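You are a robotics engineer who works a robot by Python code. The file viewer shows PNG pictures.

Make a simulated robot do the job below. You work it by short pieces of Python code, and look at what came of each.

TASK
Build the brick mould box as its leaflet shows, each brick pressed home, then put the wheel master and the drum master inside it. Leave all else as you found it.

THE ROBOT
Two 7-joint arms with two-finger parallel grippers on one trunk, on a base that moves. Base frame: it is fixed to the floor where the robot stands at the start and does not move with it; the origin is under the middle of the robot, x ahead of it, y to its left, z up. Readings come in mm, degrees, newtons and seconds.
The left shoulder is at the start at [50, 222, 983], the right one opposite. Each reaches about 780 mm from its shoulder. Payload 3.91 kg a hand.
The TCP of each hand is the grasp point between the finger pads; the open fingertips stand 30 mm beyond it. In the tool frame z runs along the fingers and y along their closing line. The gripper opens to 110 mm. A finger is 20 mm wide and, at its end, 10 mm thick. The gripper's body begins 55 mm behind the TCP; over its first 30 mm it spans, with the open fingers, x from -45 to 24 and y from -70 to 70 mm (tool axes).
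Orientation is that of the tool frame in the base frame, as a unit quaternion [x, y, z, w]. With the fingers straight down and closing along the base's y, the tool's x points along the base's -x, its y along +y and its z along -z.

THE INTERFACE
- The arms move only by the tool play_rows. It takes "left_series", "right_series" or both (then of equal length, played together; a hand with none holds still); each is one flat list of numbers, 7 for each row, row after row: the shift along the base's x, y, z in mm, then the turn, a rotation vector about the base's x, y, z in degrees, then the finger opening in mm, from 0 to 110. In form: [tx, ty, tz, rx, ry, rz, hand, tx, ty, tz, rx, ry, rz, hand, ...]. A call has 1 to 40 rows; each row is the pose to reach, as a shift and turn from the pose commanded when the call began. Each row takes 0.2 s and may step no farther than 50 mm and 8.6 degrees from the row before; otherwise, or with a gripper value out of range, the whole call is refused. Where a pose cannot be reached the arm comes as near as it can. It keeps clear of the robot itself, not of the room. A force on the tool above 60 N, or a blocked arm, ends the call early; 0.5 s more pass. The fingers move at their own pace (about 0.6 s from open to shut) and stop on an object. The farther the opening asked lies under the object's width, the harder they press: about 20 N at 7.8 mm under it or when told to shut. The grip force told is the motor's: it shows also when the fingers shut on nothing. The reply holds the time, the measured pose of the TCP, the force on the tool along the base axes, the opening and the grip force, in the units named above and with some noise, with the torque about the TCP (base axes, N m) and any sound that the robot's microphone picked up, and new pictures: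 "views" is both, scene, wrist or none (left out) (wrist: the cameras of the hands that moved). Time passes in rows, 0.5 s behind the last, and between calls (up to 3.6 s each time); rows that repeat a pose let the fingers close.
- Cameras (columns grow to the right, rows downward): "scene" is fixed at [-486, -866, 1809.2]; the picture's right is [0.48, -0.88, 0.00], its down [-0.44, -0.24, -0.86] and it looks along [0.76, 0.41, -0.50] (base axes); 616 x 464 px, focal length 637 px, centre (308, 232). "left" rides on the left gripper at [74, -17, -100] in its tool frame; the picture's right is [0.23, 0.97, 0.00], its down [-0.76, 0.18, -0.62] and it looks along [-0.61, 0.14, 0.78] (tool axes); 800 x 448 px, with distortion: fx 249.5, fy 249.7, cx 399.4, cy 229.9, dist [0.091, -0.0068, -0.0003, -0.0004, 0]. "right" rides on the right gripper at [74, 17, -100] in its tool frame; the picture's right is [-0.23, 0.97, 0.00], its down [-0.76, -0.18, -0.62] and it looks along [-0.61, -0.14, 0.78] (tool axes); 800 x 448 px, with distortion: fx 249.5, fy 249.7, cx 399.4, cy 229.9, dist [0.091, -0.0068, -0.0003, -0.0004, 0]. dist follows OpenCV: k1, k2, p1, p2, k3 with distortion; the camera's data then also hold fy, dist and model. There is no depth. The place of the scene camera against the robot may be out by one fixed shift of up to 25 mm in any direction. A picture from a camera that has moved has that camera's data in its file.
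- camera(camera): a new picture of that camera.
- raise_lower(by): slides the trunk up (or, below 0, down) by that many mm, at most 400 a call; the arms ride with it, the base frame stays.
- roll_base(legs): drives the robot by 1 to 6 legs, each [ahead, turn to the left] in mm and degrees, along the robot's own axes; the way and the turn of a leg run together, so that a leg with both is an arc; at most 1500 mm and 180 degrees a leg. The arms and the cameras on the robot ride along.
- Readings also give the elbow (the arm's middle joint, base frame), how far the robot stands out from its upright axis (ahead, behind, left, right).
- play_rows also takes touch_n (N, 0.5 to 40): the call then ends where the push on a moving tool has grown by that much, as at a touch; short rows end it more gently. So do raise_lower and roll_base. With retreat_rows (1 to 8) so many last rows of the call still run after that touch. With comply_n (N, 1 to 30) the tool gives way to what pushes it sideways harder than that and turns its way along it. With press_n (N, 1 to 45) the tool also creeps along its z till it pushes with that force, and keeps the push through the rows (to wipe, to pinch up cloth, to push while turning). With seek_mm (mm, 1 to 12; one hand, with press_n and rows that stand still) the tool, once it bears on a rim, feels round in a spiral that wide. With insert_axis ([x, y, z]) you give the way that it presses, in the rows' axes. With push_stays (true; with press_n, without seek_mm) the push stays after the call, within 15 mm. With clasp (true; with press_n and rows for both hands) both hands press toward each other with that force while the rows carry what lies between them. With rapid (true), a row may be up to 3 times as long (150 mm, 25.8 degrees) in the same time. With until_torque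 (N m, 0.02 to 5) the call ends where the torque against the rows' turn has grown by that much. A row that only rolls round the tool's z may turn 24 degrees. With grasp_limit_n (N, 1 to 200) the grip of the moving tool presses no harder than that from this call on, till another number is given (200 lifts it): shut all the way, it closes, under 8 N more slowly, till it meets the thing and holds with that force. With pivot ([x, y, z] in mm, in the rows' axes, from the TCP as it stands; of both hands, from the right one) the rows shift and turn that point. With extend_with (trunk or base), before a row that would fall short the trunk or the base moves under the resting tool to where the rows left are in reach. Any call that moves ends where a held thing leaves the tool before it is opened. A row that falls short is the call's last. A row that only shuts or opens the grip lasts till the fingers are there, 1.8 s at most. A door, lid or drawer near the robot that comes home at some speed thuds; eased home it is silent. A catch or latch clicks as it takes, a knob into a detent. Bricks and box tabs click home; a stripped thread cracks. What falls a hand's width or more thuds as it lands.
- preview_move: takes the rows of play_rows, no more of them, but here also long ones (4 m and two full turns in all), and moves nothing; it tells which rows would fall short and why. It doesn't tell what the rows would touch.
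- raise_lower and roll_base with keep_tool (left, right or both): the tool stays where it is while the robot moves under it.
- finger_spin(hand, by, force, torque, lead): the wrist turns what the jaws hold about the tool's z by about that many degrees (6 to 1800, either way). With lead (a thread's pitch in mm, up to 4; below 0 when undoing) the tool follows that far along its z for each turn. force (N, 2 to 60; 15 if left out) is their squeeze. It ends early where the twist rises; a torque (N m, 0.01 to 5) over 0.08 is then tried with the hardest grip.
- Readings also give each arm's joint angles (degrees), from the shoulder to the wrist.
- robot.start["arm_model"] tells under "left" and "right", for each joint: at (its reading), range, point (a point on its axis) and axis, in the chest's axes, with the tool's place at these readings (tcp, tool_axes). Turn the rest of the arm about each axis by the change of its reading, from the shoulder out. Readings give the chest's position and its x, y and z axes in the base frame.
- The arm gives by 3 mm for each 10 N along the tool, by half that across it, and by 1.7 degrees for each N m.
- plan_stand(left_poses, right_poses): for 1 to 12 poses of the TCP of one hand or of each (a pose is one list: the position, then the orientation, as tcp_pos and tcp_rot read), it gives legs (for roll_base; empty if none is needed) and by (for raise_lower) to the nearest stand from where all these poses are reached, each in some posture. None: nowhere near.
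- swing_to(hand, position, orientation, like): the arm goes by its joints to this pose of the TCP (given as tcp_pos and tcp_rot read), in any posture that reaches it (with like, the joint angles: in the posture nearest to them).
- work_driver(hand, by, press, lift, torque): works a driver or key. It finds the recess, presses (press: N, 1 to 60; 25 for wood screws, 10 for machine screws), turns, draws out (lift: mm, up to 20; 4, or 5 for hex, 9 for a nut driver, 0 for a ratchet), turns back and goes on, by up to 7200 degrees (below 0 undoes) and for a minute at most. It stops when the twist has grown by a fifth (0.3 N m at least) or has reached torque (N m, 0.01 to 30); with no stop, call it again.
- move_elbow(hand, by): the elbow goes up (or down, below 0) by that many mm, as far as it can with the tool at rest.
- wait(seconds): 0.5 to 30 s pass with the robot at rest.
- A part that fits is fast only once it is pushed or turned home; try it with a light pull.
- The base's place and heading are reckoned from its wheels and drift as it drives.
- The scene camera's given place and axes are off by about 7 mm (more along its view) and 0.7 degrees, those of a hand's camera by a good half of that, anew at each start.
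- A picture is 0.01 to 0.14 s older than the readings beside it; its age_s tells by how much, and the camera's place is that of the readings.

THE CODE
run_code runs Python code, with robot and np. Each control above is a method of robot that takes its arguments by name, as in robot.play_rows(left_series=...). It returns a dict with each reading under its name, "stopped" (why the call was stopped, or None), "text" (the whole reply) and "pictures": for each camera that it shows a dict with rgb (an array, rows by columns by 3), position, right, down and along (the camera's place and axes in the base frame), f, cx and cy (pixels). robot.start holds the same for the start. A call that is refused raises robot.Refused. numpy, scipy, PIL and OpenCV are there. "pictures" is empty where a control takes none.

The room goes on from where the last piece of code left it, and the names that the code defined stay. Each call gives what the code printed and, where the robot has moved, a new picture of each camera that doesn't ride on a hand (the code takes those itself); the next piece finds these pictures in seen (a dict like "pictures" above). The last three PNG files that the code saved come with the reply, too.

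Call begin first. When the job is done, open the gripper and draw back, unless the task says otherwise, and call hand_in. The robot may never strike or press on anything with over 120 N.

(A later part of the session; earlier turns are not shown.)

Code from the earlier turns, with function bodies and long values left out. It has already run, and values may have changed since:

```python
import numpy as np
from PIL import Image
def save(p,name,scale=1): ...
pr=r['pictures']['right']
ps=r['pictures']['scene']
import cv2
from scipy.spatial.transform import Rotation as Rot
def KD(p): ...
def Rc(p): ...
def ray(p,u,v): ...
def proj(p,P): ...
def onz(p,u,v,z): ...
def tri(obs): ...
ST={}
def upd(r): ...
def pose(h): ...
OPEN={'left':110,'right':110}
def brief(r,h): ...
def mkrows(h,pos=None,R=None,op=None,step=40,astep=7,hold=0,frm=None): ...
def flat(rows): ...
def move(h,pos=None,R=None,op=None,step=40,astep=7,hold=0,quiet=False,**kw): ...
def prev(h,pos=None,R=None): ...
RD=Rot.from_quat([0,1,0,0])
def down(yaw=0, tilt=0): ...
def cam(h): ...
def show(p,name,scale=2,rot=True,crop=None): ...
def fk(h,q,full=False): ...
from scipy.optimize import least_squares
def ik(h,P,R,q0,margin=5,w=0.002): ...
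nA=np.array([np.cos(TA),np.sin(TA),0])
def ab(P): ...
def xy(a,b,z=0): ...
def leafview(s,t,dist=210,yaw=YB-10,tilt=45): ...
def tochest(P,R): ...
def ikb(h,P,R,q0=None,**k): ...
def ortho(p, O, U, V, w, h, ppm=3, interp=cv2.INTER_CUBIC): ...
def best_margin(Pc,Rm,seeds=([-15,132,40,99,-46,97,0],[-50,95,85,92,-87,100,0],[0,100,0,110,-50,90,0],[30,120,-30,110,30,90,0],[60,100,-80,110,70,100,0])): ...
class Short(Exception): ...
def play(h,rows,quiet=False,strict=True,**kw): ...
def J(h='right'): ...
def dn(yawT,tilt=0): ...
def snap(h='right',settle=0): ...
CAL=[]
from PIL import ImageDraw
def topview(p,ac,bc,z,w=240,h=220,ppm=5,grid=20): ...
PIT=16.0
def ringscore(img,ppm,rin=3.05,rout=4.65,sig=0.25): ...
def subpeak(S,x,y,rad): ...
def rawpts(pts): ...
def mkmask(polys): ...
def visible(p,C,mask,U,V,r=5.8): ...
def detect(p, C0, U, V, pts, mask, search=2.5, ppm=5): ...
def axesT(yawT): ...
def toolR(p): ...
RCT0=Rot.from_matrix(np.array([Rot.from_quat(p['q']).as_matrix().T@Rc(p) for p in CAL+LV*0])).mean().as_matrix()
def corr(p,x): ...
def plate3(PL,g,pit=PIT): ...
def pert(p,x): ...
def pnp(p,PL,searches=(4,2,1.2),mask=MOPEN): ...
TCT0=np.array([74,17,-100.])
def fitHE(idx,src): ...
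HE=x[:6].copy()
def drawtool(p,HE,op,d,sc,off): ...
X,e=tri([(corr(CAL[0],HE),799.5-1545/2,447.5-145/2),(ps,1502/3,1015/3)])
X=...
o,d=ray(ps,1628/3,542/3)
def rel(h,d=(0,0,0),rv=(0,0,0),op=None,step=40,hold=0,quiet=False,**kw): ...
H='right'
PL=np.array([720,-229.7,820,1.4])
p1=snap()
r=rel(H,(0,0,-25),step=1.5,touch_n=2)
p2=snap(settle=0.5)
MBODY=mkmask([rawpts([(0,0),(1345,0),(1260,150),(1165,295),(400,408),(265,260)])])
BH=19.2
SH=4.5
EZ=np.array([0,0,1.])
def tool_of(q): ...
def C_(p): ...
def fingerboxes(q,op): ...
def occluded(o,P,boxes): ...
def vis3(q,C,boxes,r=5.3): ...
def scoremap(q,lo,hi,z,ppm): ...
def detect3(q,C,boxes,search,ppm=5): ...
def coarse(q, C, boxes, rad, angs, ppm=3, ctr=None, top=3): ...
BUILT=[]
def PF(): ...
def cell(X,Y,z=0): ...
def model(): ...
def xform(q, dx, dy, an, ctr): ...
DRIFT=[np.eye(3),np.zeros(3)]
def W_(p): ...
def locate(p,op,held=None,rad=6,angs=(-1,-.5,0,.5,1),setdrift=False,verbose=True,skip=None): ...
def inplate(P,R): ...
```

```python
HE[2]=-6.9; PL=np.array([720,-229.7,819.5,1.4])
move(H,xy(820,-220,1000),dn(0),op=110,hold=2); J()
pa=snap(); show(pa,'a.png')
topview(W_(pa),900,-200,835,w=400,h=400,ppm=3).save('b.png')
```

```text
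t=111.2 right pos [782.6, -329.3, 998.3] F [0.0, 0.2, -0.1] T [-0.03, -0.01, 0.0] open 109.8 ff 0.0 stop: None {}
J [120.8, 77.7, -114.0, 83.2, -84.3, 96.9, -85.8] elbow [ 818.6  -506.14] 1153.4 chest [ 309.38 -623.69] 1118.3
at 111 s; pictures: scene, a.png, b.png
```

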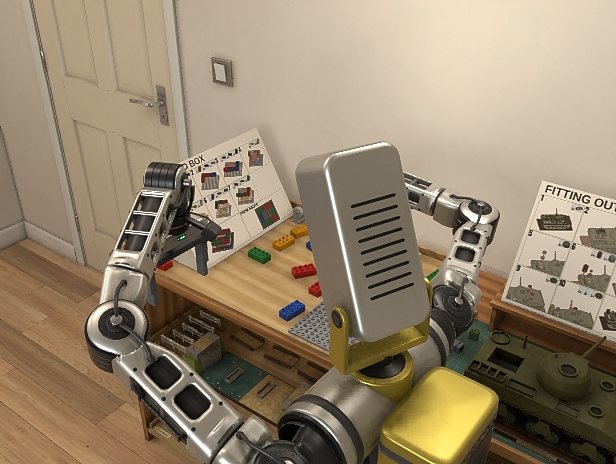

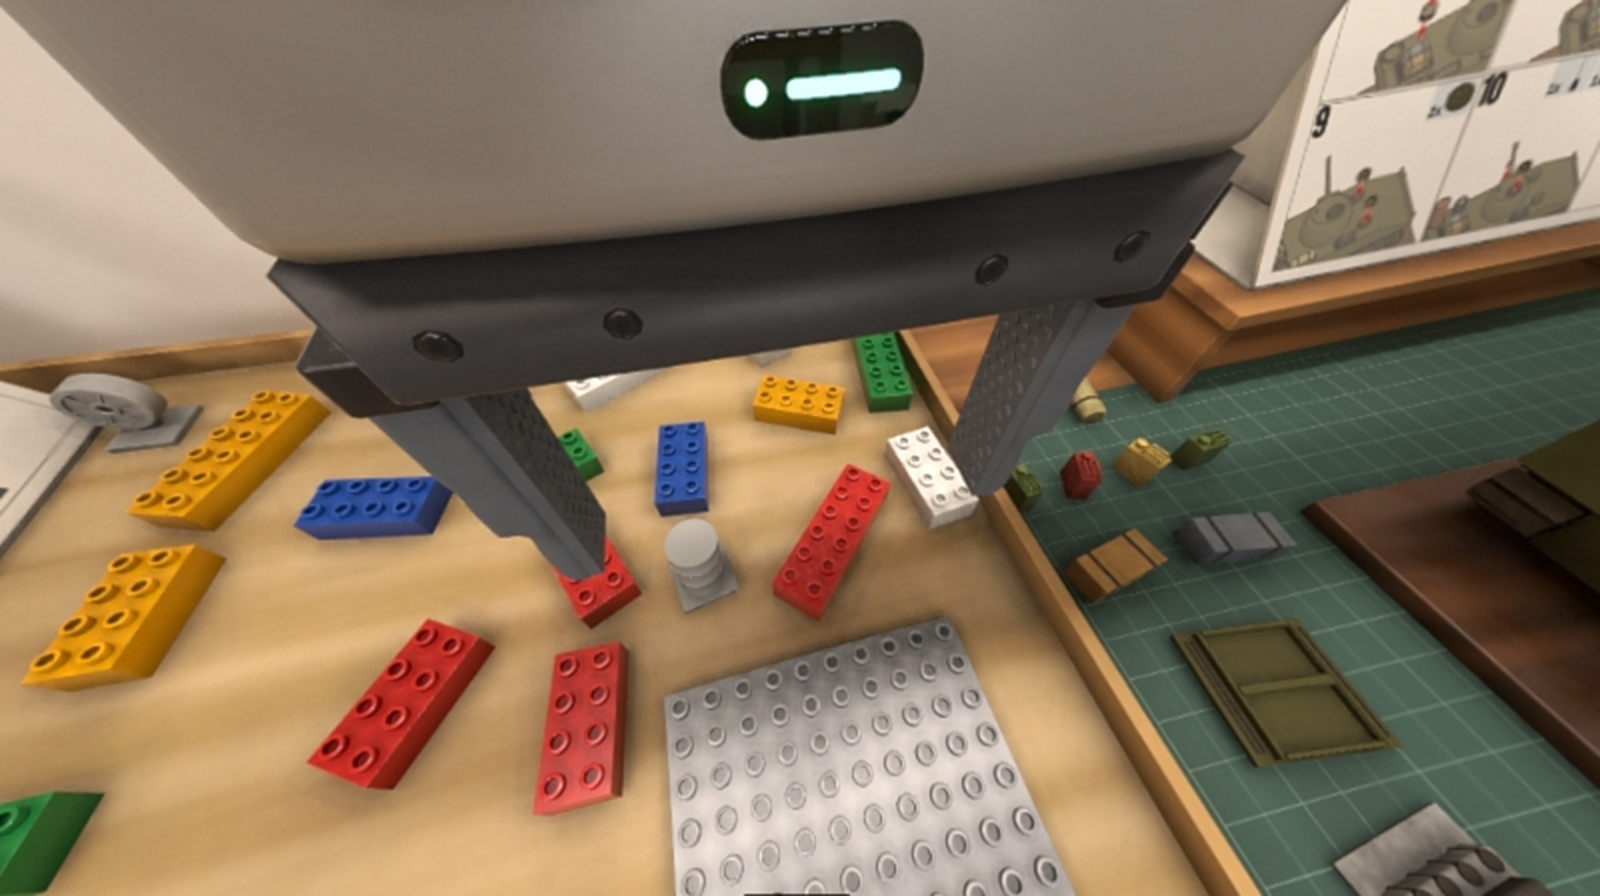

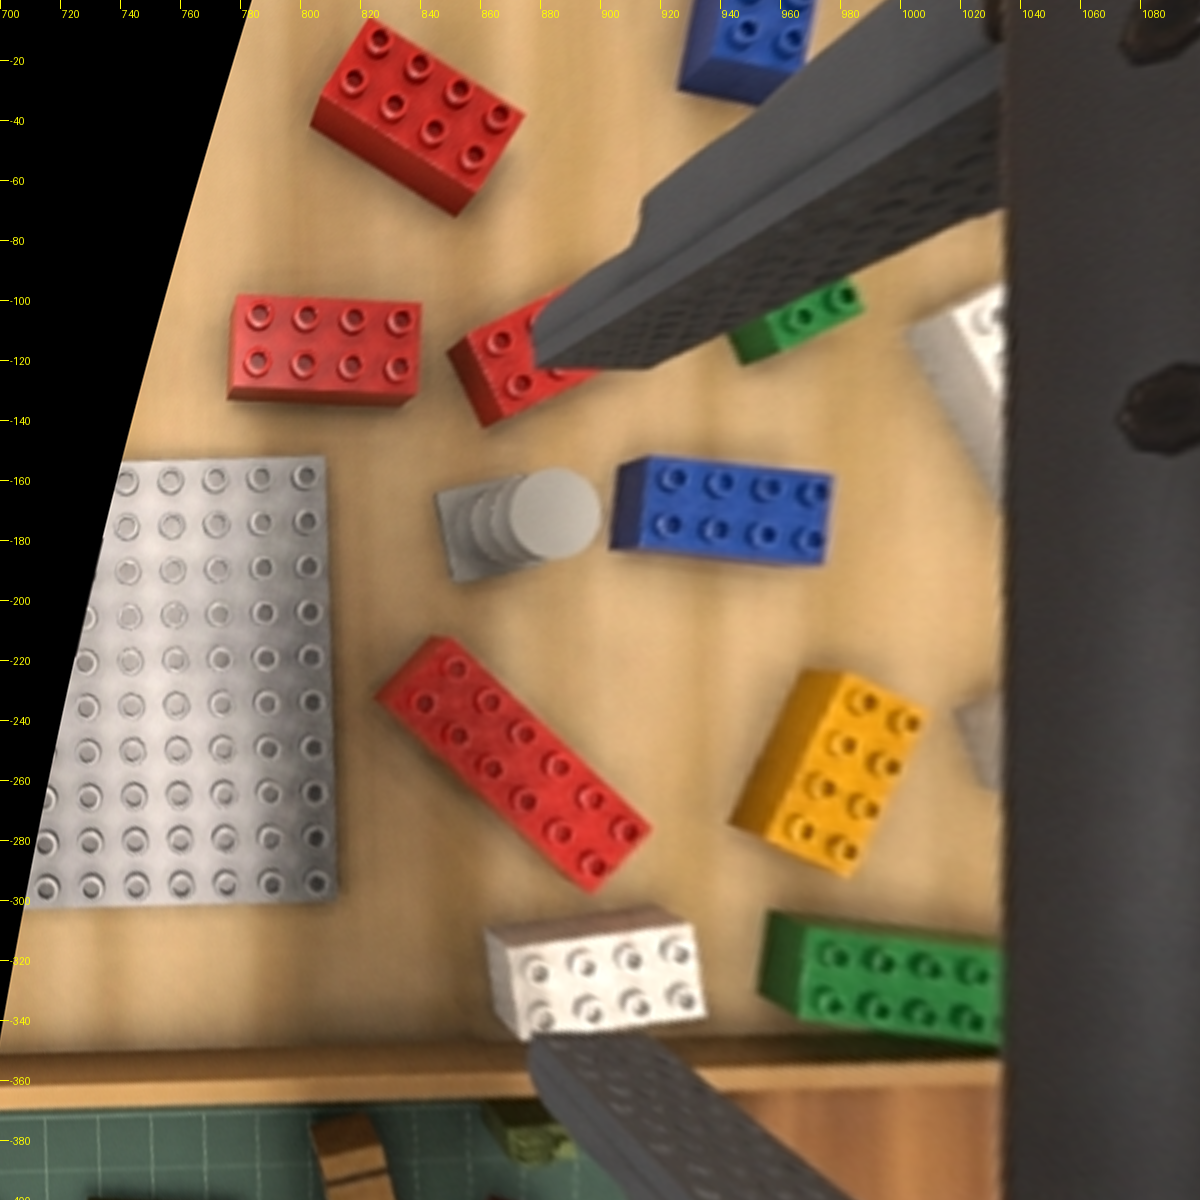

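```python
def studs(n): return np.array([[(i-(n-1)/2)*PIT,s*8,0] for i in range(n) for s in(-1,1)])
def Rz_(deg): return Rot.from_euler('z',deg,degrees=True).as_matrix()
def bstuds(x,n): return np.array(x[:3])+studs(n)@Rz_(x[3]).T     # x: centre of the stud tops and yaw (base)
def findbrick(q,x,n,boxes,rad=8,da=8,zsig=0.7,verbose=True,extra=None):
    x=np.array(x,float); z0=x[2]
    out,ctr=coarse(q,bstuds(x,n),boxes,rad,np.arange(-da,da+.1,1.0),ctr=x[:2],ppm=4); x+=[out[0][0],out[0][1],0,out[0][2]]
    for se in(1.8,1.2):
        k,uv,sc=detect3(q,bstuds(x,n),boxes,se)
        s=least_squares(lambda x:np.r_[(proj(q,bstuds(x,n)[k])-uv).ravel(),0.1*(x[2]-z0)/zsig],x,loss='soft_l1',f_scale=0.15); x=s.x
    e=s.fun[:-1].reshape(-1,2)
    if verbose: print('brick',ab(x),'z %.2f yawT %.2f'%(x[2],x[3]+7.85),'coarse',[tuple(np.round(o,2).tolist()) for o in out[:2]],'n',len(k),'med %.2f max %.2f'%(np.median(np.abs(e)),np.abs(e).max()))
    return x
def guess(a,b,yawT,z=835): return np.r_[xy(a,b,z),yawT-7.85]
q=locate(pa,110)
for g,n in [((875,-255,-43),6),((809,-114,0),4),((841,-33,-32),4),((948,-171,-5),4),((985,-258,65),4)]:
    findbrick(q,guess(*g),n,fingerboxes(q,110),zsig=20)
for i in (0,2,3,6):
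    q=locate(CAL[i],110,verbose=False)
    for g,n in [((875,-255,-43),6),((809,-114,0),4),((690,-112,-5),4)]:
        try: findbrick(q,guess(*g),n,fingerboxes(q,110),zsig=20,rad=10,da=12)
        except Exception as e: print(i,'x',type(e))
```

```text
plate: coarse [(-0.33, -0.67, 0.0, 3.12), (-6.0, -6.0, -1.0, -9.0)] n 54 med 0.10 bad 2
brick [ 876.16 -255.92] z 835.65 yawT -43.50 coarse [(1.25, -1.25, 0.0, 2.59), (-6.0, -0.5, 0.0, 1.04)] n 12 med 0.05 max 0.17
brick [ 811.19 -111.9 ] z 831.28 yawT -2.40 coarse [(1.25, 0.75, -2.0, 3.78), (0.0, -6.5, -2.0, 1.54)] n 8 med 0.04 max 0.13
brick [844.6  -29.33] z 830.14 yawT -31.69 coarse [(1.75, 0.5, 1.0, 4.07), (0.25, -6.75, 1.0, 1.81)] n 8 med 0.06 max 0.26
brick [ 947.39 -169.59] z 839.17 yawT -5.99 coarse [(2.75, 1.5, -1.0, 2.46), (-4.5, 2.25, 0.0, 1.31)] n 8 med 0.03 max 0.12
brick [ 988.34 -259.55] z 836.31 yawT 63.85 coarse [(4.25, -2.5, -1.0, 2.5), (-8.0, 6.75, -3.0, 1.57)] n 8 med 0.09 max 0.20
0 x <class 'ValueError'>
0 x <class 'ValueError'>
brick [ 685.64 -116.07] z 832.59 yawT -6.89 coarse [(-5.75, -4.5, -2.0, 4.79), (9.75, -8.5, -2.0, 3.61)] n 8 med 0.03 max 0.06
2 x <class 'ValueError'>
2 x <class 'ValueError'>
brick [ 685.82 -115.81] z 832.32 yawT -6.92 coarse [(-6.0, -4.75, -2.0, 4.74), (9.25, -9.0, -2.0, 3.72)] n 8 med 0.04 max 0.12
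brick [ 877.28 -256.64] z 832.77 yawT -43.37 coarse [(0.25, -0.25, 0.0, 4.87), (-10.0, 10.0, 2.0, 2.08)] n 12 med 0.04 max 0.08
3 x <class 'ValueError'>
3 x <class 'ValueError'>
6 x <class 'ValueError'>
brick [ 811.24 -112.51] z 832.55 yawT -2.61 coarse [(-0.25, 0.5, -3.0, 5.52), (-7.5, -0.75, -3.0, 2.27)] n 7 med 0.02 max 0.08
6 x <class 'ValueError'>
at 111 s; pictures: none, as the robot has not moved
```

```python
ZT=808.6; ZB=832.3; TRAVEL=950
def toB(P): return DRIFT[0].T@(np.array(P,float)-DRIFT[1])
def RB(R): return Rot.from_matrix(DRIFT[0].T)*R
def goW(P,yawT,**k): return move(H,toB(P),RB(dn(yawT)),**k)
def curW():
    P,R=pose(H); R=Rot.from_matrix(DRIFT[0])*R
    return DRIFT[0]@P+DRIFT[1], (R*RD.inv()).as_euler('zyx',degrees=True)[0]+7.85
def wrap(a): return (a+180)%360-180
YAW=[0.]   # unwrapped tool yaw (table frame)
def travel(P,yawT,op=None,z=None,**k):
    # up, across, down; yaw is followed unwrapped
    z=TRAVEL if z is None else z
    P0,y0=curW(); y0=YAW[0]+wrap(y0-YAW[0]); P=np.array(P,float)
    if P0[2]<z-3: rel(H,(0,0,z-P0[2]),step=25,quiet=True); P0=np.r_[P0[:2],z]
    top=np.r_[P[:2],max(z,P[2])]; n=int(np.ceil(abs(yawT-y0)/150+1e-6))
    for i in range(1,n+1):
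        goW(P0+(top-P0)*i/n,y0+(yawT-y0)*i/n,op=op,quiet=True); YAW[0]=y0+(yawT-y0)*i/n
    r=goW(P,yawT,op=op,step=25,hold=2,**k); J()
def overlay(q,name,pts=None,segs=None,crop=(230,0,570,260),sc=4.5):
    a=q['rgb'][crop[1]:crop[3],crop[0]:crop[2]]; W,Hh=int(a.shape[1]*sc),int(a.shape[0]*sc)
    im=Image.fromarray(a).resize((W,Hh),Image.BICUBIC); d=ImageDraw.Draw(im)
    f=lambda P:(proj(q,np.array(P))+.5-crop[:2])*sc
    for P,col in (pts or []):
        for u,v in f(P): d.ellipse([u-2.5,v-2.5,u+2.5,v+2.5],fill=col)
    for A,Bb,col in (segs or []):
        uv=f(np.linspace(A,Bb,8))
        if np.abs(uv).max()<5000: d.line(uv.ravel().tolist(),fill=col,width=1)
    im.rotate(180).save(name)
def rect(c,R,hx,hy,col):
    P=[c+R@np.array([sx*hx,sy*hy,0]) for sx,sy in((1,1),(1,-1),(-1,-1),(-1,1))]; return [(P[i],P[(i+1)%4],col) for i in range(4)]
PK={}
def hover(g,n,yawT,off=0,length=False,op=None,zh=892,rad=7,da=8):
    # off: grip shifted from the brick's middle along the tool's heading
    op=op or (52 if not length else min(110,n*16+18)); U,V=axesT(yawT)
    travel(np.r_[g[:2],zh]+(off*U if not length else 0),yawT,op=op)
    PK.update(n=n,off=off,length=length,op=op,yawT=yawT,x=np.r_[g[:2],ZB,g[3]])
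    return look_brick(rad,da)
def look_brick(rad=4,da=3):
    n=PK['n']; p=snap(); q=W_(p); op=PK['op']
    x=findbrick(q,np.r_[PK['x'][:2],ZB,PK['x'][3]],n,fingerboxes(q,op),rad=rad,da=da,zsig=3); PK['x']=x
    by=x[3]+7.85+(90 if PK['length'] else 0); ty=PK['yawT']+(wrap(2*(by-PK['yawT']))/2); U,V=axesT(ty)
    G=np.r_[x[:2],x[2]+PK.get('dz',12.8)]+PK['off']*U; Pt,Rt=tool_of(q)
    PK['d']=DRIFT[0].T@(G-Pt); PK['rv']=DRIFT[0].T@(dn(ty)*Rot.from_matrix(Rt).inv()).as_rotvec(degrees=True)
    print('to grasp',PK['d'],PK['rv'])
    Rg=dn(ty).as_matrix(); segs=rect(x[:3]-EZ*SH,Rz_(x[3]),n*8,16,(0,255,255))
    for s in(-1,1): segs+=rect(G+Rg@np.array([0,s*(op/2+5),30]),Rg,10,5,(255,0,255))
    overlay(q,'h.png',[(bstuds(x,n),(0,255,255))],segs,crop=(220,0,580,270),sc=3); return x
YAW[0]=0
hover(guess(877,-256.6,-43.4),6,-43.4)
```

```text
t=114.1 right pos [833.8, -373.6, 890.9] F [0.1, -0.3, 0.2] T [0.01, 0.03, -0.01] open 52.4 ff 0.1 stop: None {}
J [108.5, 85.6, -116.9, 81.0, -87.5, 82.1, -52.5] elbow [ 827.12 -538.68] 1120.7 chest [ 309.28 -623.7 ] 1118.4
brick [ 876.91 -256.46] z 831.60 yawT -43.36 coarse [(-0.25, 0.5, 0.0, 3.92), (4.75, -6.75, 0.0, 1.24)] n 12 med 0.06 max 0.15
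to grasp [ -0.46   0.33 -46.86] [ 0.28  0.15 -0.23]
at 114 s; pictures: scene, h.png
```

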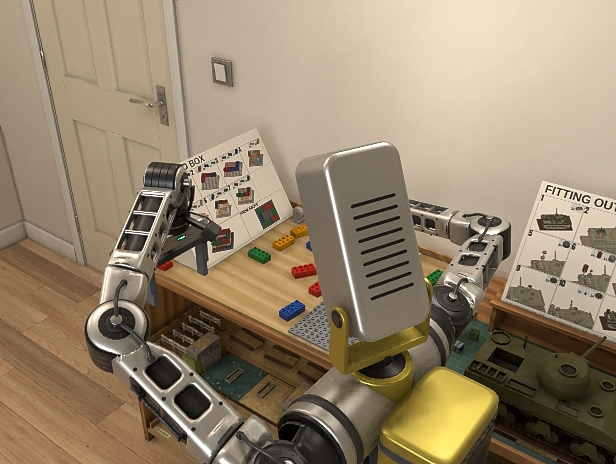

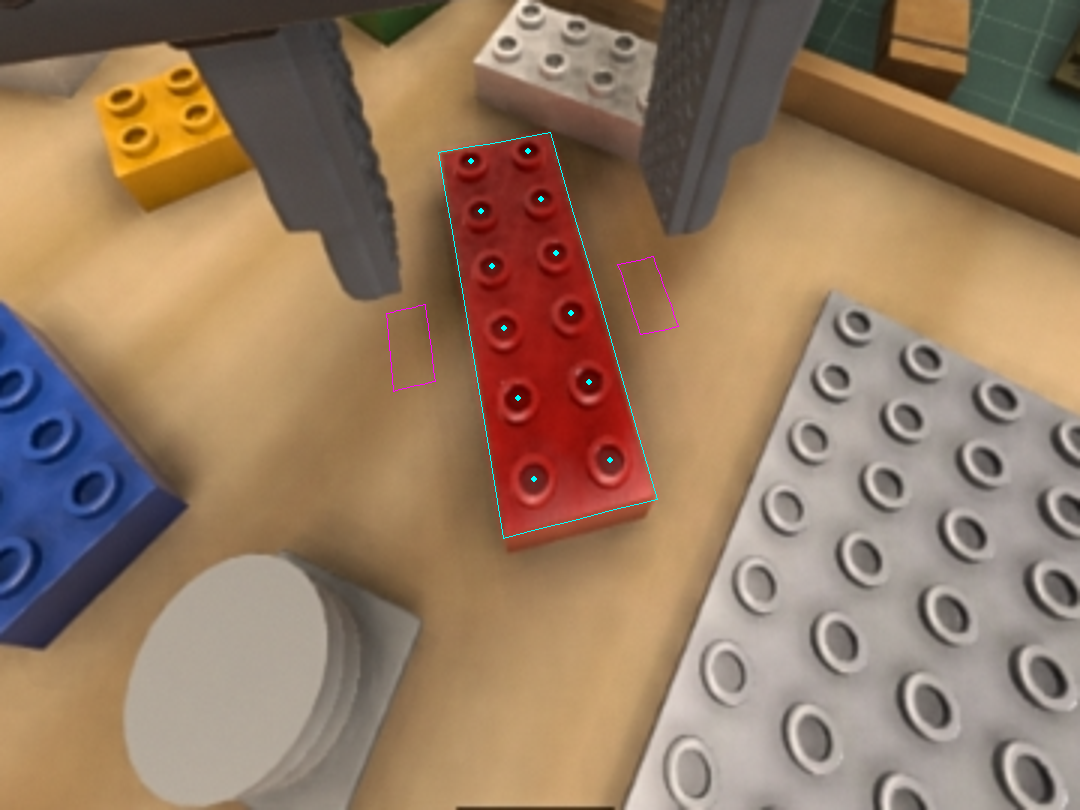

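```python
HELD={}
def heldbox(q,held):
    Pt,Rt=tool_of(q); R=Rt@RD.as_matrix().T@Rz_(held['yaw'])
    return (Pt+Rt@held['c']-EZ*(BH+SH)/2,R,np.array([held['n']*8+.7,16.7,(BH+SH)/2]))
def measure_held(q,verbose=True,rad=2.5):
    Pt,Rt=tool_of(q); c=Pt+Rt@HELD['c']; ty=(Rot.from_matrix(Rt)*RD.inv()).as_euler('zyx',degrees=True)[0]
    x=findbrick(q,np.r_[c,ty+HELD['yaw']],HELD['n'],fingerboxes(q,HELD['w']),rad=rad,da=2,zsig=1.0,verbose=verbose)
    HELD['c']=Rt.T@(x[:3]-Pt); HELD['yaw']=wrap(x[3]-ty)
    if verbose: print('held in tool',HELD['c'],'yaw %.2f'%HELD['yaw'])
    return x
def grasp(lift=True):
    rel(H,PK['d']+[0,0,12],PK['rv'],step=15,hold=1,quiet=True)
    look_brick(3,2)
    r=rel(H,PK['d'],PK['rv'],step=5,hold=1,touch_n=6)
    if r['stopped']: raise Short('touched on the way down')
    w=32 if not PK['length'] else PK['n']*16
    play(H,[[0]*6+[w+4],[0]*6+[w-4],[0]*6+[w-12],[0]*6+[w-12]])
    HELD.clear(); HELD.update(n=PK['n'],w=w,c=np.array([PK['off'],0,PK.get('dz',12.8)]),yaw=90. if PK['length'] else 0.)
    if lift:
        rel(H,(0,0,45),step=10,hold=1)
        q=W_(snap()); x=measure_held(q)
        overlay(q,'h.png',[(bstuds(x,HELD['n']),(0,255,255))],rect(x[:3]-EZ*SH,Rz_(x[3]),HELD['n']*8,16,(0,255,255)),crop=(220,0,580,270),sc=3)
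grasp()
```

```text
brick [ 876.67 -255.72] z 832.08 yawT -43.32 coarse [(-0.25, 0.75, 0.0, 3.9), (-3.0, -3.0, -2.0, -9.0)] n 12 med 0.05 max 0.14
to grasp [ -0.4   -0.4  -12.75] [-0.29 -0.16 -0.16]
t=116.3 right pos [830.6, -374.1, 844.9] F [0.0, -0.4, -0.1] T [0.01, -0.01, -0.01] open 52.4 ff 0.0 stop: None {}
t=117.7 right pos [830.6, -374.3, 844.8] F [-0.3, -0.2, -0.1] T [0.0, 0.05, -0.02] open 30.7 ff 18.7 stop: None {}
t=119.0 right pos [831.7, -373.0, 890.7] F [0.0, 0.8, -0.1] T [0.01, 0.0, -0.01] open 30.7 ff 18.7 stop: None {}
brick [ 875.68 -256.36] z 878.08 yawT -43.68 coarse [(0.5, -0.5, 0.0, 3.76), (-2.5, -2.5, -2.0, -9.0)] n 12 med 0.08 max 0.40
held in tool [-0.35  0.21 11.99] yaw 0.03
at 119 s; pictures: scene, h.png
```

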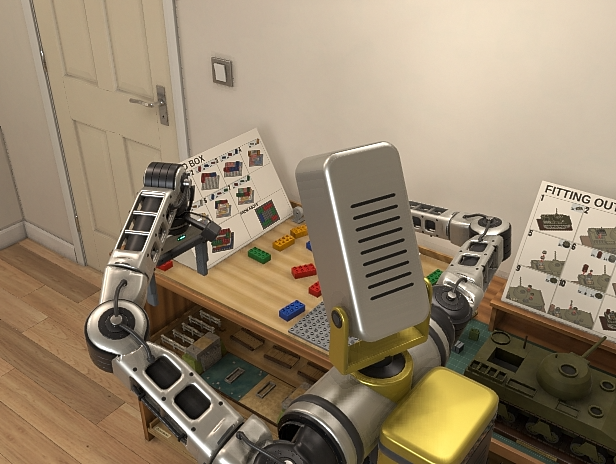

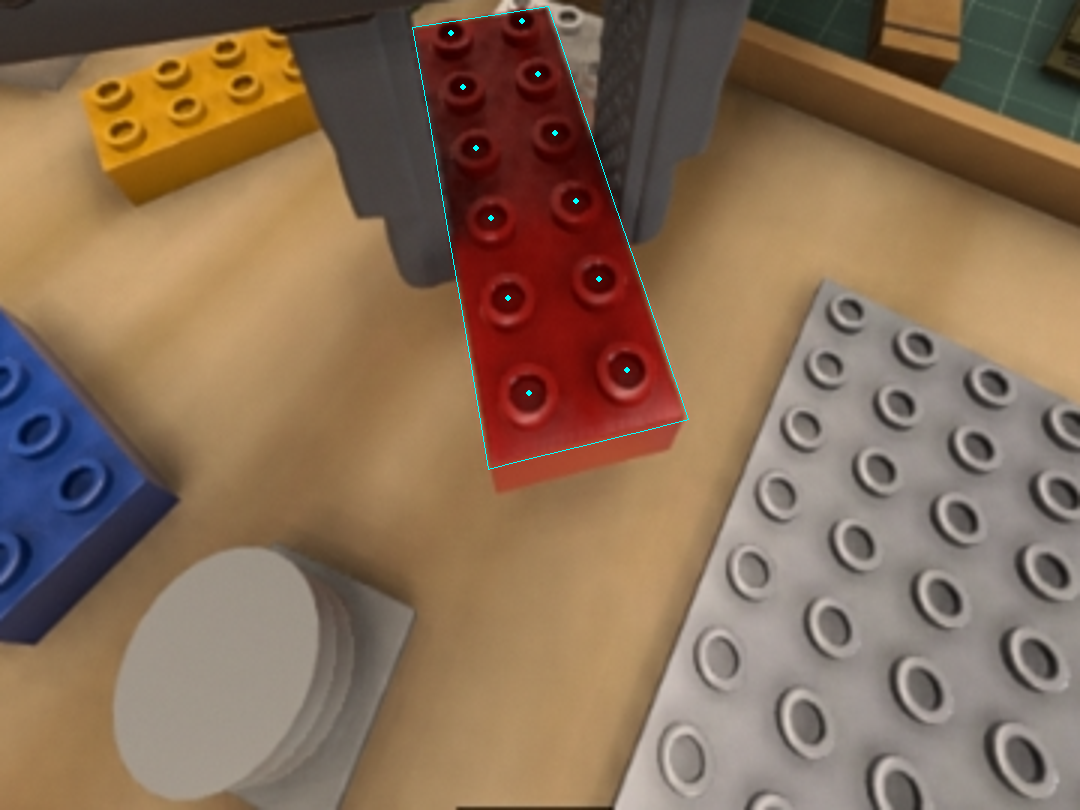

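```python
TG={}
def settarget(name,x0,x1,y0,y1,layer,yaw):
    TG.clear(); TG.update(b=(name,x0,x1,y0,y1,layer),c=cell((x0+x1)/2,(y0+y1)/2,layer*BH+SH),yawT=PL[3]+yaw)
    assert max(x1-x0,y1-y0)==HELD['n']
    along=(yaw+HELD['yaw'])%180; assert (min(along,180-along)<5)==(x1-x0>y1-y0)
def aim(h,sh=(0,0)):
    # tool pose that puts the held brick h mm over its seat, shifted by sh (plate axes)
    ty=TG['yawT']-(wrap(HELD['yaw']*4)/4); R=dn(ty); O,Rp=PF()
    return TG['c']+EZ*h+Rp@np.r_[sh,0]-R.apply(HELD['c']),R,ty
def look_place(rad=4,angs=(-.5,0,.5),setdrift=False,pic=True,verbose=True):
    p=snap(); q=locate(p,HELD['w'],HELD,rad=rad,angs=angs,setdrift=setdrift,verbose=verbose); x=measure_held(q,verbose=False)
    O,Rp=PF(); e=Rp.T@(x[:3]-TG['c']); ey=wrap(4*(x[3]+7.85-PL[3]))/4; Pt,Rt=tool_of(q)
    tl=Rp.T@np.degrees(np.cross([0,0,-1.],Rt[:,2]))
    print('  brick vs seat',e,'yaw %.2f'%ey,'tilt',tl[:2],'held',HELD['c'])
    TG['q']=q; TG['e']=e; TG['ey']=ey; TG['tl']=tl
    if pic:
        C,B,h=model(); k=q['fit'][0]; n,x0,x1,y0,y1,l=TG['b']
        segs=rect(O,Rp,96,80,(0,255,0))+rect(x[:3]-EZ*SH,Rz_(x[3]),HELD['n']*8,16,(0,255,255))+rect(TG['c']-EZ*(SH+BH),Rp,(x1-x0)*8,(y1-y0)*8,(255,0,255))
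        overlay(q,'p.png',[(C[k],(0,255,0)),(bstuds(x,HELD['n']),(0,255,255))],segs,crop=(120,0,680,280),sc=2.3)
    return e,ey
def correct(h,sh=(0,0),**k):
    P,R,ty=aim(h,sh); Pt,Rt=tool_of(TG['q'])
    d=DRIFT[0].T@(P-Pt); rv=DRIFT[0].T@(R*Rot.from_matrix(Rt).inv()).as_rotvec(degrees=True)
    return rel(H,d,rv,step=6,hold=2,quiet=True,**k)
def over(name,x0,x1,y0,y1,layer,yaw,h=30,rad=12,angs=(-2,-1.5,-1,-.5,0,.5,1,1.5,2)):
    settarget(name,x0,x1,y0,y1,layer,yaw); P,R,ty=aim(h); travel(P,ty)
    return look_place(rad=rad,angs=angs,setdrift=True)
def align(h=7,sh=(0,0),tol=0.25,nmax=5):
    for i in range(nmax):
        correct(h,sh); e,ey=look_place(rad=3,angs=(0,),verbose=False)
        if np.linalg.norm(e[:2]-sh)<tol and abs(ey)<0.25 and abs(e[2]-h)<1: return True
    return False
over('r6',1,7,7,9,1,0)
align(8)
```

```text
t=122.9 right pos [655.2, -275.6, 880.9] F [-0.2, 0.2, -0.4] T [-0.04, -0.02, 0.02] open 30.7 ff 18.9 stop: None {}
J [101.2, 65.6, -113.7, 95.0, -86.5, 76.6, -63.7] elbow [ 796.52 -440.44] 1137.4 chest [ 309.53 -624.78] 1120.7
plate: coarse [(-1.0, 0.0, 0.0, 4.48), (12.0, 0.33, 2.0, 2.18)] n 48 med 0.04 bad 0
drift [1.22 0.11 0.58] -0.14
  brick vs seat [ 1.88 -0.49 31.14] yaw -0.37 tilt [-0.31 -0.07] held [-0.32  0.28 11.96]
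  brick vs seat [0.89 0.9  8.71] yaw 0.04 tilt [ 0.31 -0.15] held [-0.27  0.3  11.85]
  brick vs seat [ 0.89 -0.11  7.64] yaw 0.06 tilt [-0.24 -0.13] held [-0.29  0.28 11.9 ]
  brick vs seat [-0.16  0.42  8.43] yaw 0.05 tilt [-0.15 -0.09] held [-0.3   0.28 11.92]
  brick vs seat [-0.22 -1.    8.05] yaw 0.07 tilt [0.26 0.23] held [-0.48  0.25 12.22]
  brick vs seat [-0.2   0.61  8.43] yaw 0.04 tilt [-0.16 -0.11] held [-0.29  0.29 11.92]
at 127 s; pictures: scene, p.png
```

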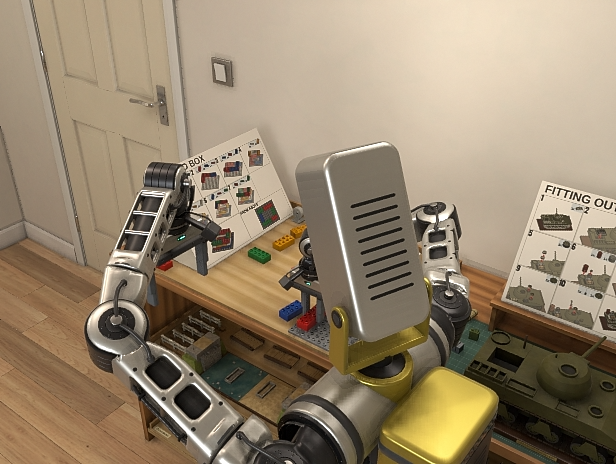

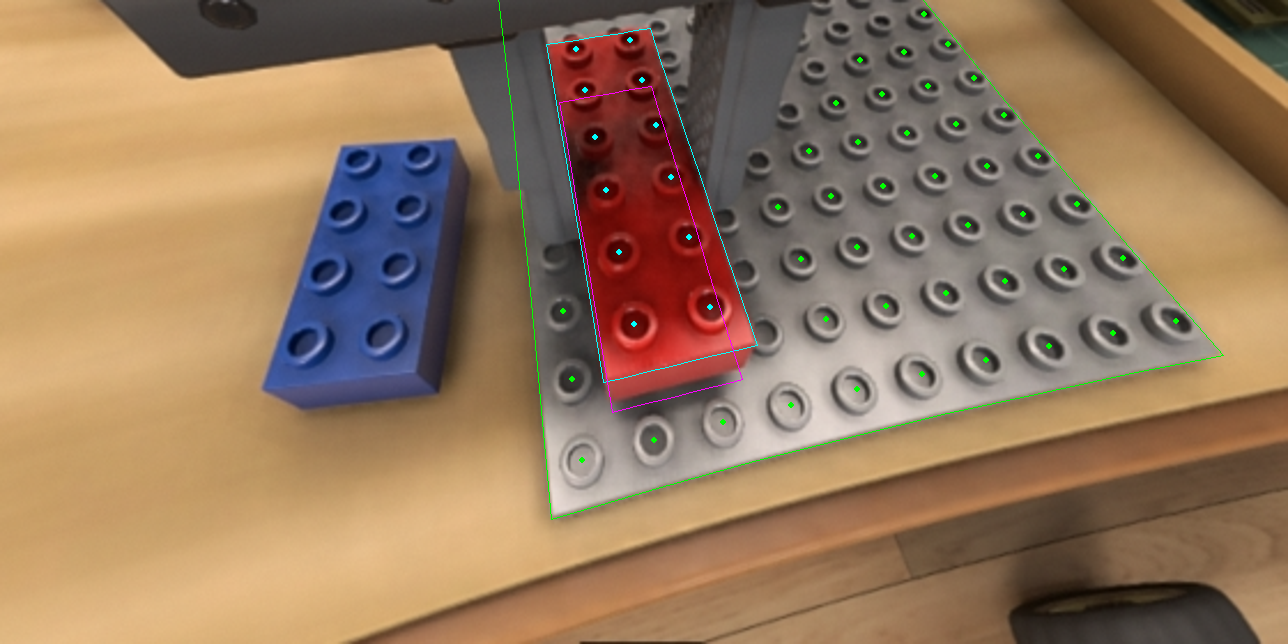

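```python
def correct(h,sh=(0,0),gain=1.0,rot=True,**k):
    P,R,ty=aim(h,sh); Pt,Rt=tool_of(TG['q']); O,Rp=PF()
    if rot:
        d=(P-Pt); rv=(R*Rot.from_matrix(Rt).inv()).as_rotvec(degrees=True); rv[:2]*=0.6
    else:
        d=Rp@(np.r_[sh,h]-TG['e']); rv=np.zeros(3)
    d=d*[gain,gain,1]
    return rel(H,DRIFT[0].T@d,DRIFT[0].T@rv,step=6,hold=2,quiet=True,**k)
for i in range(3):
    correct(8,gain=0.6,rot=False); look_place(rad=3,angs=(0,),verbose=False); print(ST['right_joint angles'],ST['chest position'])
for i in range(2):
    upd(robot.wait(seconds=1)); look_place(rad=3,angs=(0,),verbose=False)
for i in range(2):
    rel(H,(0,0,-0.8),hold=2,quiet=True); look_place(rad=3,angs=(0,),verbose=False); print(ST['right_joint angles'],ST['chest position'])
```

```text
brick vs seat [ 0.41 -0.31  7.15] yaw 0.04 tilt [-0.15 -0.06] held [-0.31  0.29 11.94]
[100.8, 64.5, -117.5, 94.4, -86.6, 72.3, -63.8] [221.8, -661.8, 1116.7]
  brick vs seat [-0.16  0.5   8.2 ] yaw 0.02 tilt [-0.12 -0.09] held [-0.3   0.28 11.92]
[100.9, 64.3, -117.4, 94.3, -86.5, 72.4, -63.7] [221.8, -661.8, 1116.7]
  brick vs seat [-0.2   0.49  8.16] yaw 0.03 tilt [-0.13 -0.07] held [-0.31  0.28 11.94]
[100.9, 64.3, -117.4, 94.3, -86.5, 72.4, -63.7] [221.8, -661.8, 1116.7]
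  brick vs seat [-0.16  0.45  8.12] yaw 0.03 tilt [-0.13 -0.08] held [-0.31  0.28 11.94]
  brick vs seat [-0.17  0.46  8.13] yaw 0.02 tilt [-0.13 -0.08] held [-0.31  0.28 11.93]
  brick vs seat [ 0.38 -0.36  7.03] yaw 0.04 tilt [-0.14 -0.07] held [-0.31  0.29 11.93]
[100.8, 64.5, -117.4, 94.4, -86.7, 72.3, -63.8] [221.8, -661.8, 1116.7]
  brick vs seat [ 0.5  -0.44  5.87] yaw 0.02 tilt [-0.14 -0.07] held [-0.31  0.29 11.93]
[100.6, 64.4, -117.5, 94.4, -86.7, 72.1, -63.8] [221.8, -661.8, 1116.7]
at 133 s; pictures: scene, p.png
```

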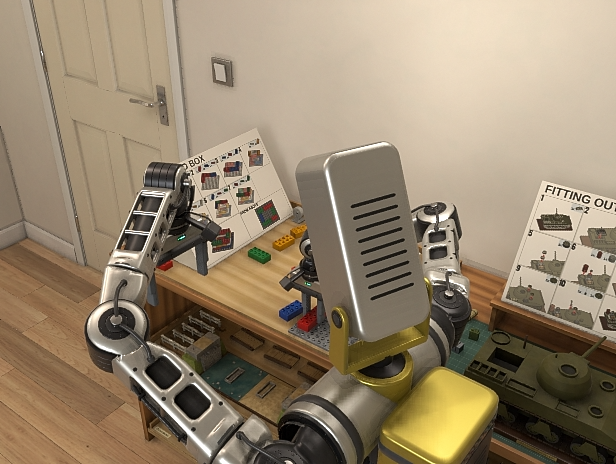

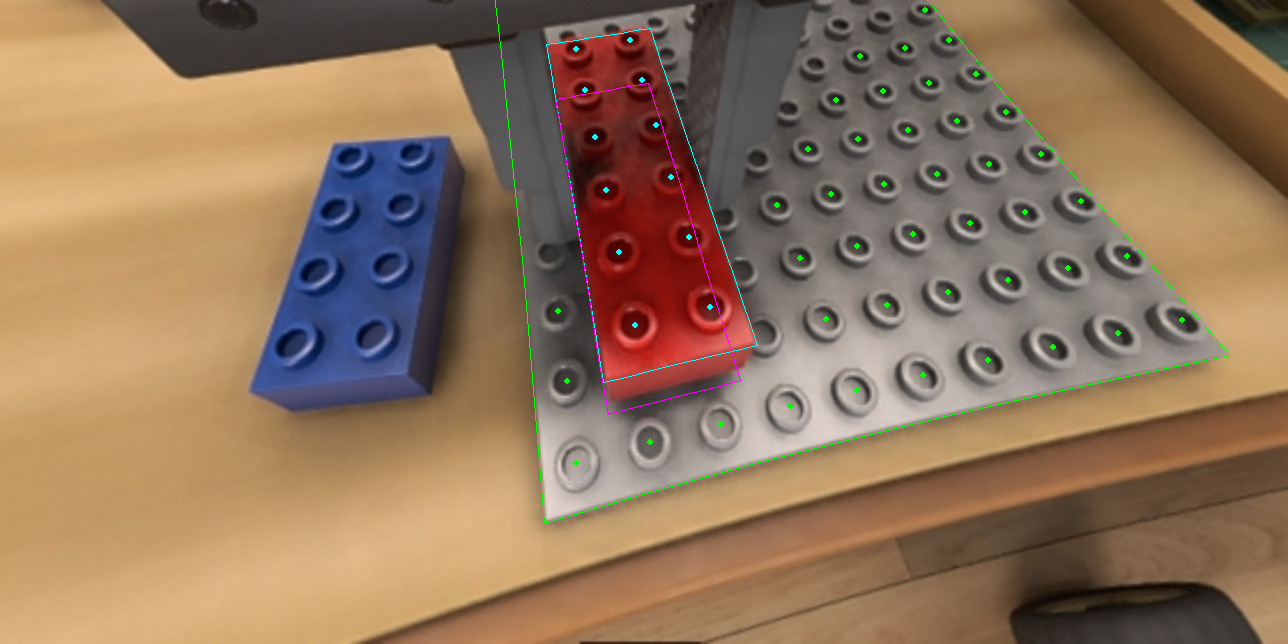

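```python
r=rel(H,(-0.3,0.3,-4),step=0.7,hold=1,touch_n=5); look_place(rad=3,angs=(0,),verbose=False)
r=play(H,[[0]*6+[OPEN[H]]]*5,press_n=10); print(r['text']); look_place(rad=3,angs=(0,),verbose=False)
```

```text
t=134.5 right pos [654.4, -274.8, 854.2] F [-0.3, 0.7, 0.9] T [0.0, 0.03, -0.03] open 30.7 ff 18.6 stop: stopped in row 7 (right hand): the force on the tool changed by as much as was asked; the commanded pose now lies on the row's line, as far along as the tool got {}
  >> ["stopped in row 7 (right hand): the force on the tool changed by as much as was asked; the commanded pose now lies on the row's line, as far along as the tool got"]
  brick vs seat [-0.37  0.2   3.95] yaw -0.06 tilt [-0.14  0.04] held [-0.4   0.27 12.07]
t=135.8 right pos [654.4, -274.8, 853.9] F [1.5, -2.4, 8.3] T [-0.03, 0.08, -0.03] open 30.7 ff 19.0 stop: None {}
time: 135.8
left_tcp_pos: [276.5, -200.4, 1155.9]
left_tcp_rot: [-0.654, 0.756, 0.0, 0.001]
left_contact_force: [0.0, 0.6, 0.2]
left_mean force: [-0.11, 0.29, 0.04]
left_torque: [0.01, 0.02, 0.01]
left_opening: 110.1
left_finger_force: 0.0
left_joint angles: [112.0, 6.8, -78.0, 63.8, -75.7, 112.1, -117.8]
left_elbow: [32.5, -305.0, 1229.5]
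right_tcp_pos: [654.4, -274.8, 853.9]
right_tcp_rot: [0.055, 0.998, -0.001, 0.001]
right_contact_force: [1.5, -2.4, 8.3]
right_mean force: [1.33, -2.41, 9.04]
right_torque: [-0.03, 0.08, -0.03]
right_opening: 30.7
right_finger_force: 19.0
right_joint angles: [100.1, 64.3, -117.2, 94.1, -86.7, 71.8, -63.8]
right_elbow: [728.8, -539.3, 1134.2]
right joints allow a turn about the tool's z of: [230.0, -100.0]
trunk travel left (down, up): [-359.0, 123.0]
robot x, y, heading: [221.8, -663.5, 81.6]
stands out: [511.0, 293.0, 307.0, 549.0]
chest position: [222.0, -661.6, 1118.6]
chest axes: [[0.1456, 0.9893, 0.0008], [-0.9893, 0.1456, -0.0003], [-0.0005, -0.0007, 1.0]]
stops so far: 2
  brick vs seat [-0.37  0.17  3.7 ] yaw -0.07 tilt [-0.06  0.03] held [-0.41  0.25 12.09]
at 136 s; pictures: scene, p.png
```

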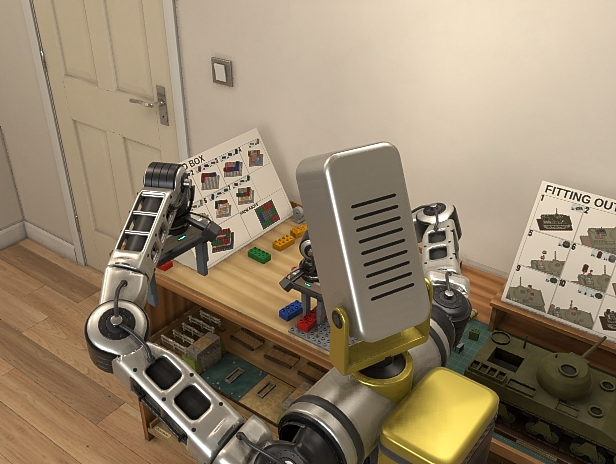

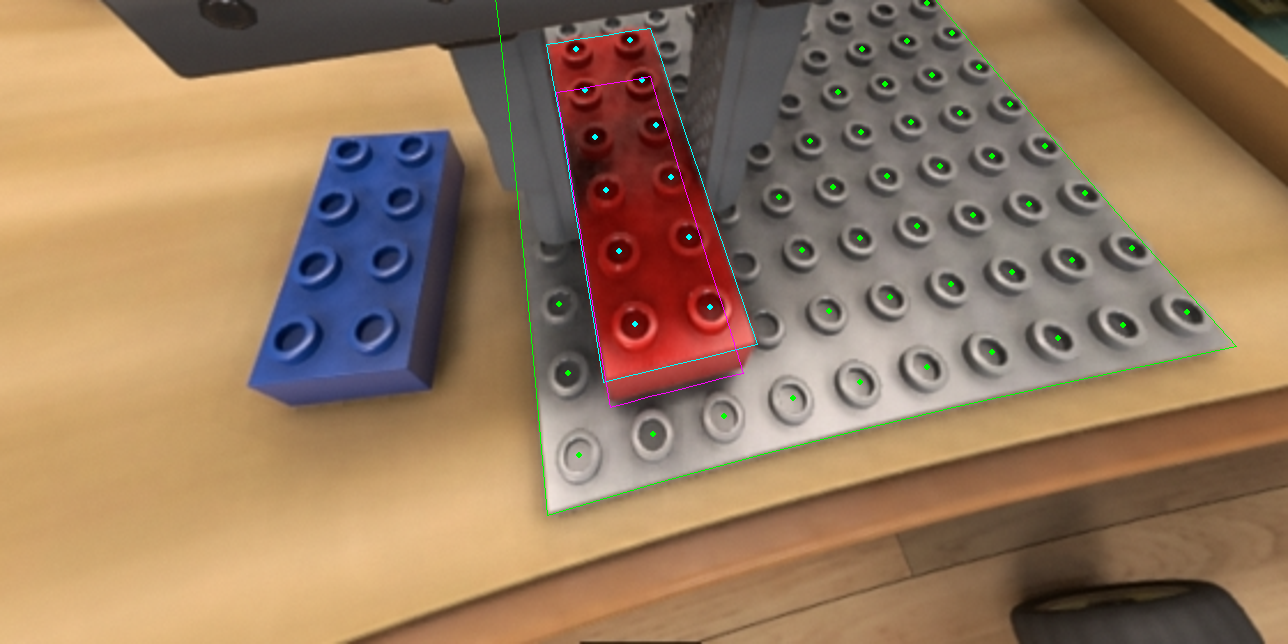

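```python
def press(n,rows=6,**k):
    return play(H,[[0]*6+[OPEN[H]]]*rows,press_n=n,**k)
r=press(20); e,ey=look_place(rad=3,angs=(0,),verbose=False)
if e[2]>1:
    r=press(30); e,ey=look_place(rad=3,angs=(0,),verbose=False)
```

```text
t=137.4 right pos [654.1, -275.3, 855.8] F [1.8, -5.5, 18.6] T [-0.13, -0.03, 0.03] open 30.7 ff 18.8 stop: None {}
  brick vs seat [-0.3   0.18  3.45] yaw -0.07 tilt [-0.01 -0.21] held [-0.53  0.25 11.98]
t=138.8 right pos [652.2, -274.4, 853.9] F [2.7, -7.1, 28.7] T [-0.28, -0.05, 0.03] open 31.0 ff 19.6 stop: None {}
  brick vs seat [-0.25  0.16  3.12] yaw -0.08 tilt [ 0.07 -0.31] held [-0.72  0.21 11.23]
at 139 s; pictures: scene, p.png
```

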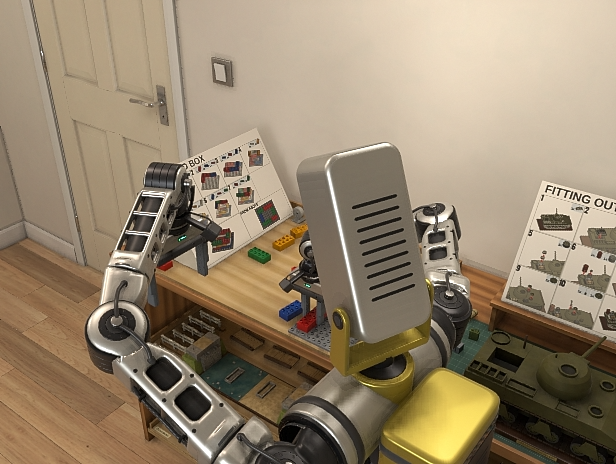

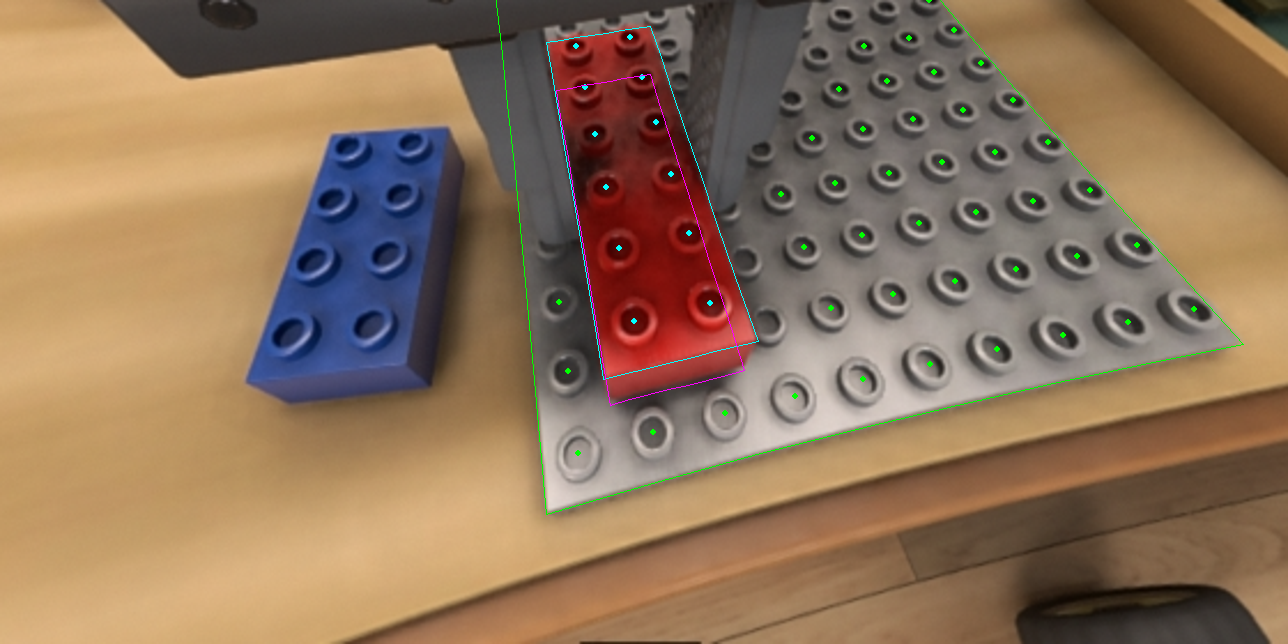

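```python
r=press(38,rows=4); e,ey=look_place(rad=3,angs=(0,),verbose=False); print([l for l in r['text'].split('\n')][-4:])
```

```text
t=139.8 right pos [652.8, -274.7, 848.9] F [3.0, -8.0, 36.2] T [-0.32, -0.03, 0.01] open 30.7 ff 18.9 stop: None {'heard': 'click'}
  >> ['heard: click']
  brick vs seat [-0.06  0.08  0.08] yaw -0.05 tilt [ 0.21 -0.23] held [-0.87  0.19 11.32]
['chest position: [220.8, -663.3, 1117.4]', 'chest axes: [[0.1456, 0.9893, 0.0034], [-0.9893, 0.1456, -0.0019], [-0.0024, -0.0031, 1.0]]', 'heard: click', 'stops so far: 2']
at 140 s; pictures: scene, p.png
```

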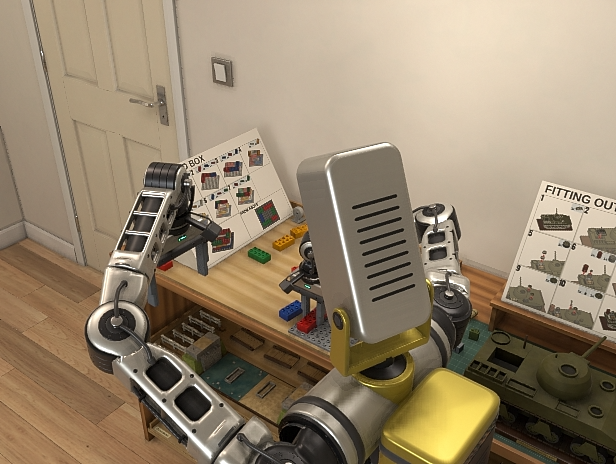

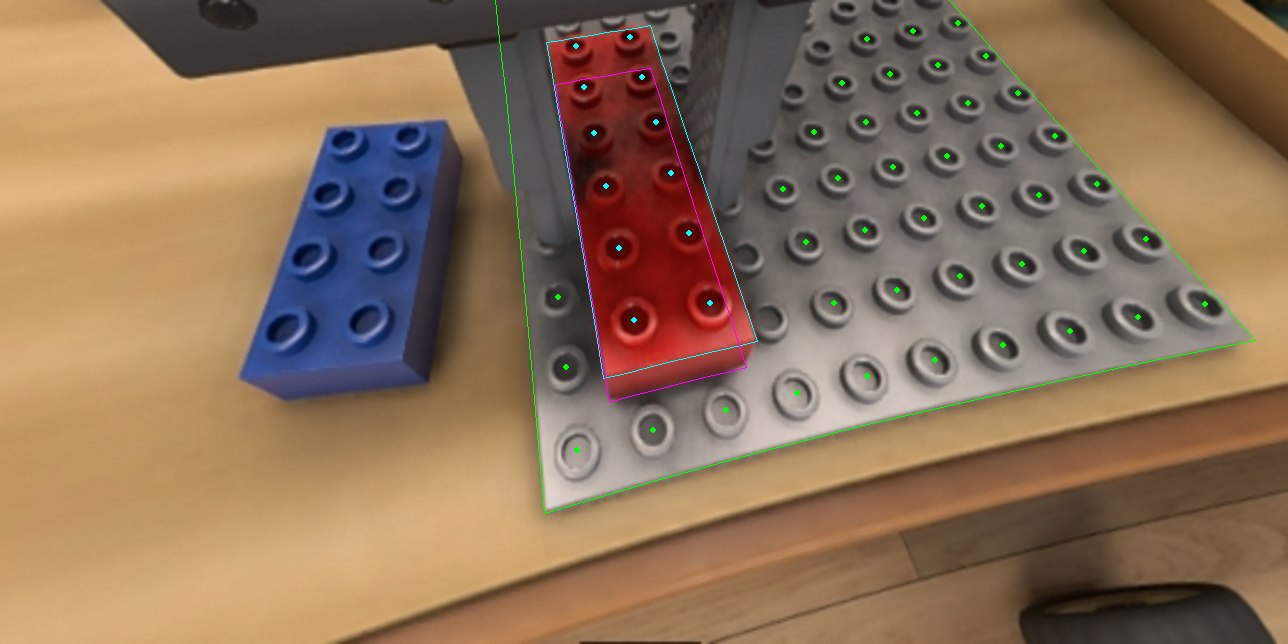

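```python
r=upd(robot.wait(seconds=0.5)); brief(r,H)
def release(extra=12):
    for i in range(4):
        r=upd(robot.wait(seconds=0.5)); f=r['right_contact_force'][2]
        if f<5: break
        rel(H,(0,0,min(8,(f-2)*0.28)),step=3,quiet=False)
    w=HELD['w']+extra
    play(H,[[0]*6+[w]]*2); BUILT.append(TG['b']); HELD.clear()
    rel(H,(0,0,45),step=12,hold=1)
    q=locate(snap(),OPEN[H],setdrift=True); n,x0,x1,y0,y1,l=TG['b']; C,B,h=model()
    x=findbrick(q,np.r_[TG['c'],PL[3]-7.85+(0 if x1-x0>y1-y0 else 90)],max(x1-x0,y1-y0),fingerboxes(q,OPEN[H]),rad=2,da=1,zsig=3,verbose=False)
    print('PLACED',TG['b'],'off seat',PF()[1].T@(x[:3]-TG['c']))
    overlay(q,'p.png',[(C[q['fit'][0]],(0,255,0))],rect(*PF(),96,80,(0,255,0)),crop=(120,0,680,280),sc=2)
release()
```

```text
t=140.4 right pos [652.7, -274.6, 848.9] F [3.2, -8.6, 37.4] T [-0.32, -0.01, 0.02] open 30.7 ff 19.1 stop: None {}
t=141.6 right pos [652.7, -274.5, 848.9] F [2.5, -6.1, 20.9] T [-0.04, -0.05, 0.02] open 30.7 ff 19.1 stop: None {}
t=142.9 right pos [652.7, -274.3, 848.9] F [1.0, -1.7, 9.7] T [-0.02, -0.12, -0.06] open 30.7 ff 19.0 stop: None {}
t=143.8 right pos [652.7, -274.3, 848.9] F [-0.3, 0.2, 6.7] T [0.09, -0.09, -0.06] open 30.7 ff 19.2 stop: None {}
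t=144.8 right pos [652.7, -274.3, 848.9] F [-0.7, 0.4, 1.8] T [0.1, -0.07, -0.06] open 30.7 ff 18.9 stop: None {}
t=145.6 right pos [652.9, -275.5, 849.2] F [0.1, 0.7, 3.0] T [0.07, -0.02, 0.03] open 43.8 ff 0.1 stop: None {}
t=146.9 right pos [654.7, -276.0, 893.0] F [-0.6, -0.6, -0.4] T [0.01, -0.02, 0.0] open 43.7 ff 0.1 stop: None {}
plate: coarse [(1.0, -2.0, 0.0, 3.99), (-1.67, 5.0, 0.5, 1.48)] n 69 med 0.04 bad 0
drift [0.53 1.56 0.05] -0.34
PLACED ('r6', 1, 7, 7, 9, 1) off seat [ 0.01  0.03 -0.07]
at 147 s; pictures: scene, p.png
```

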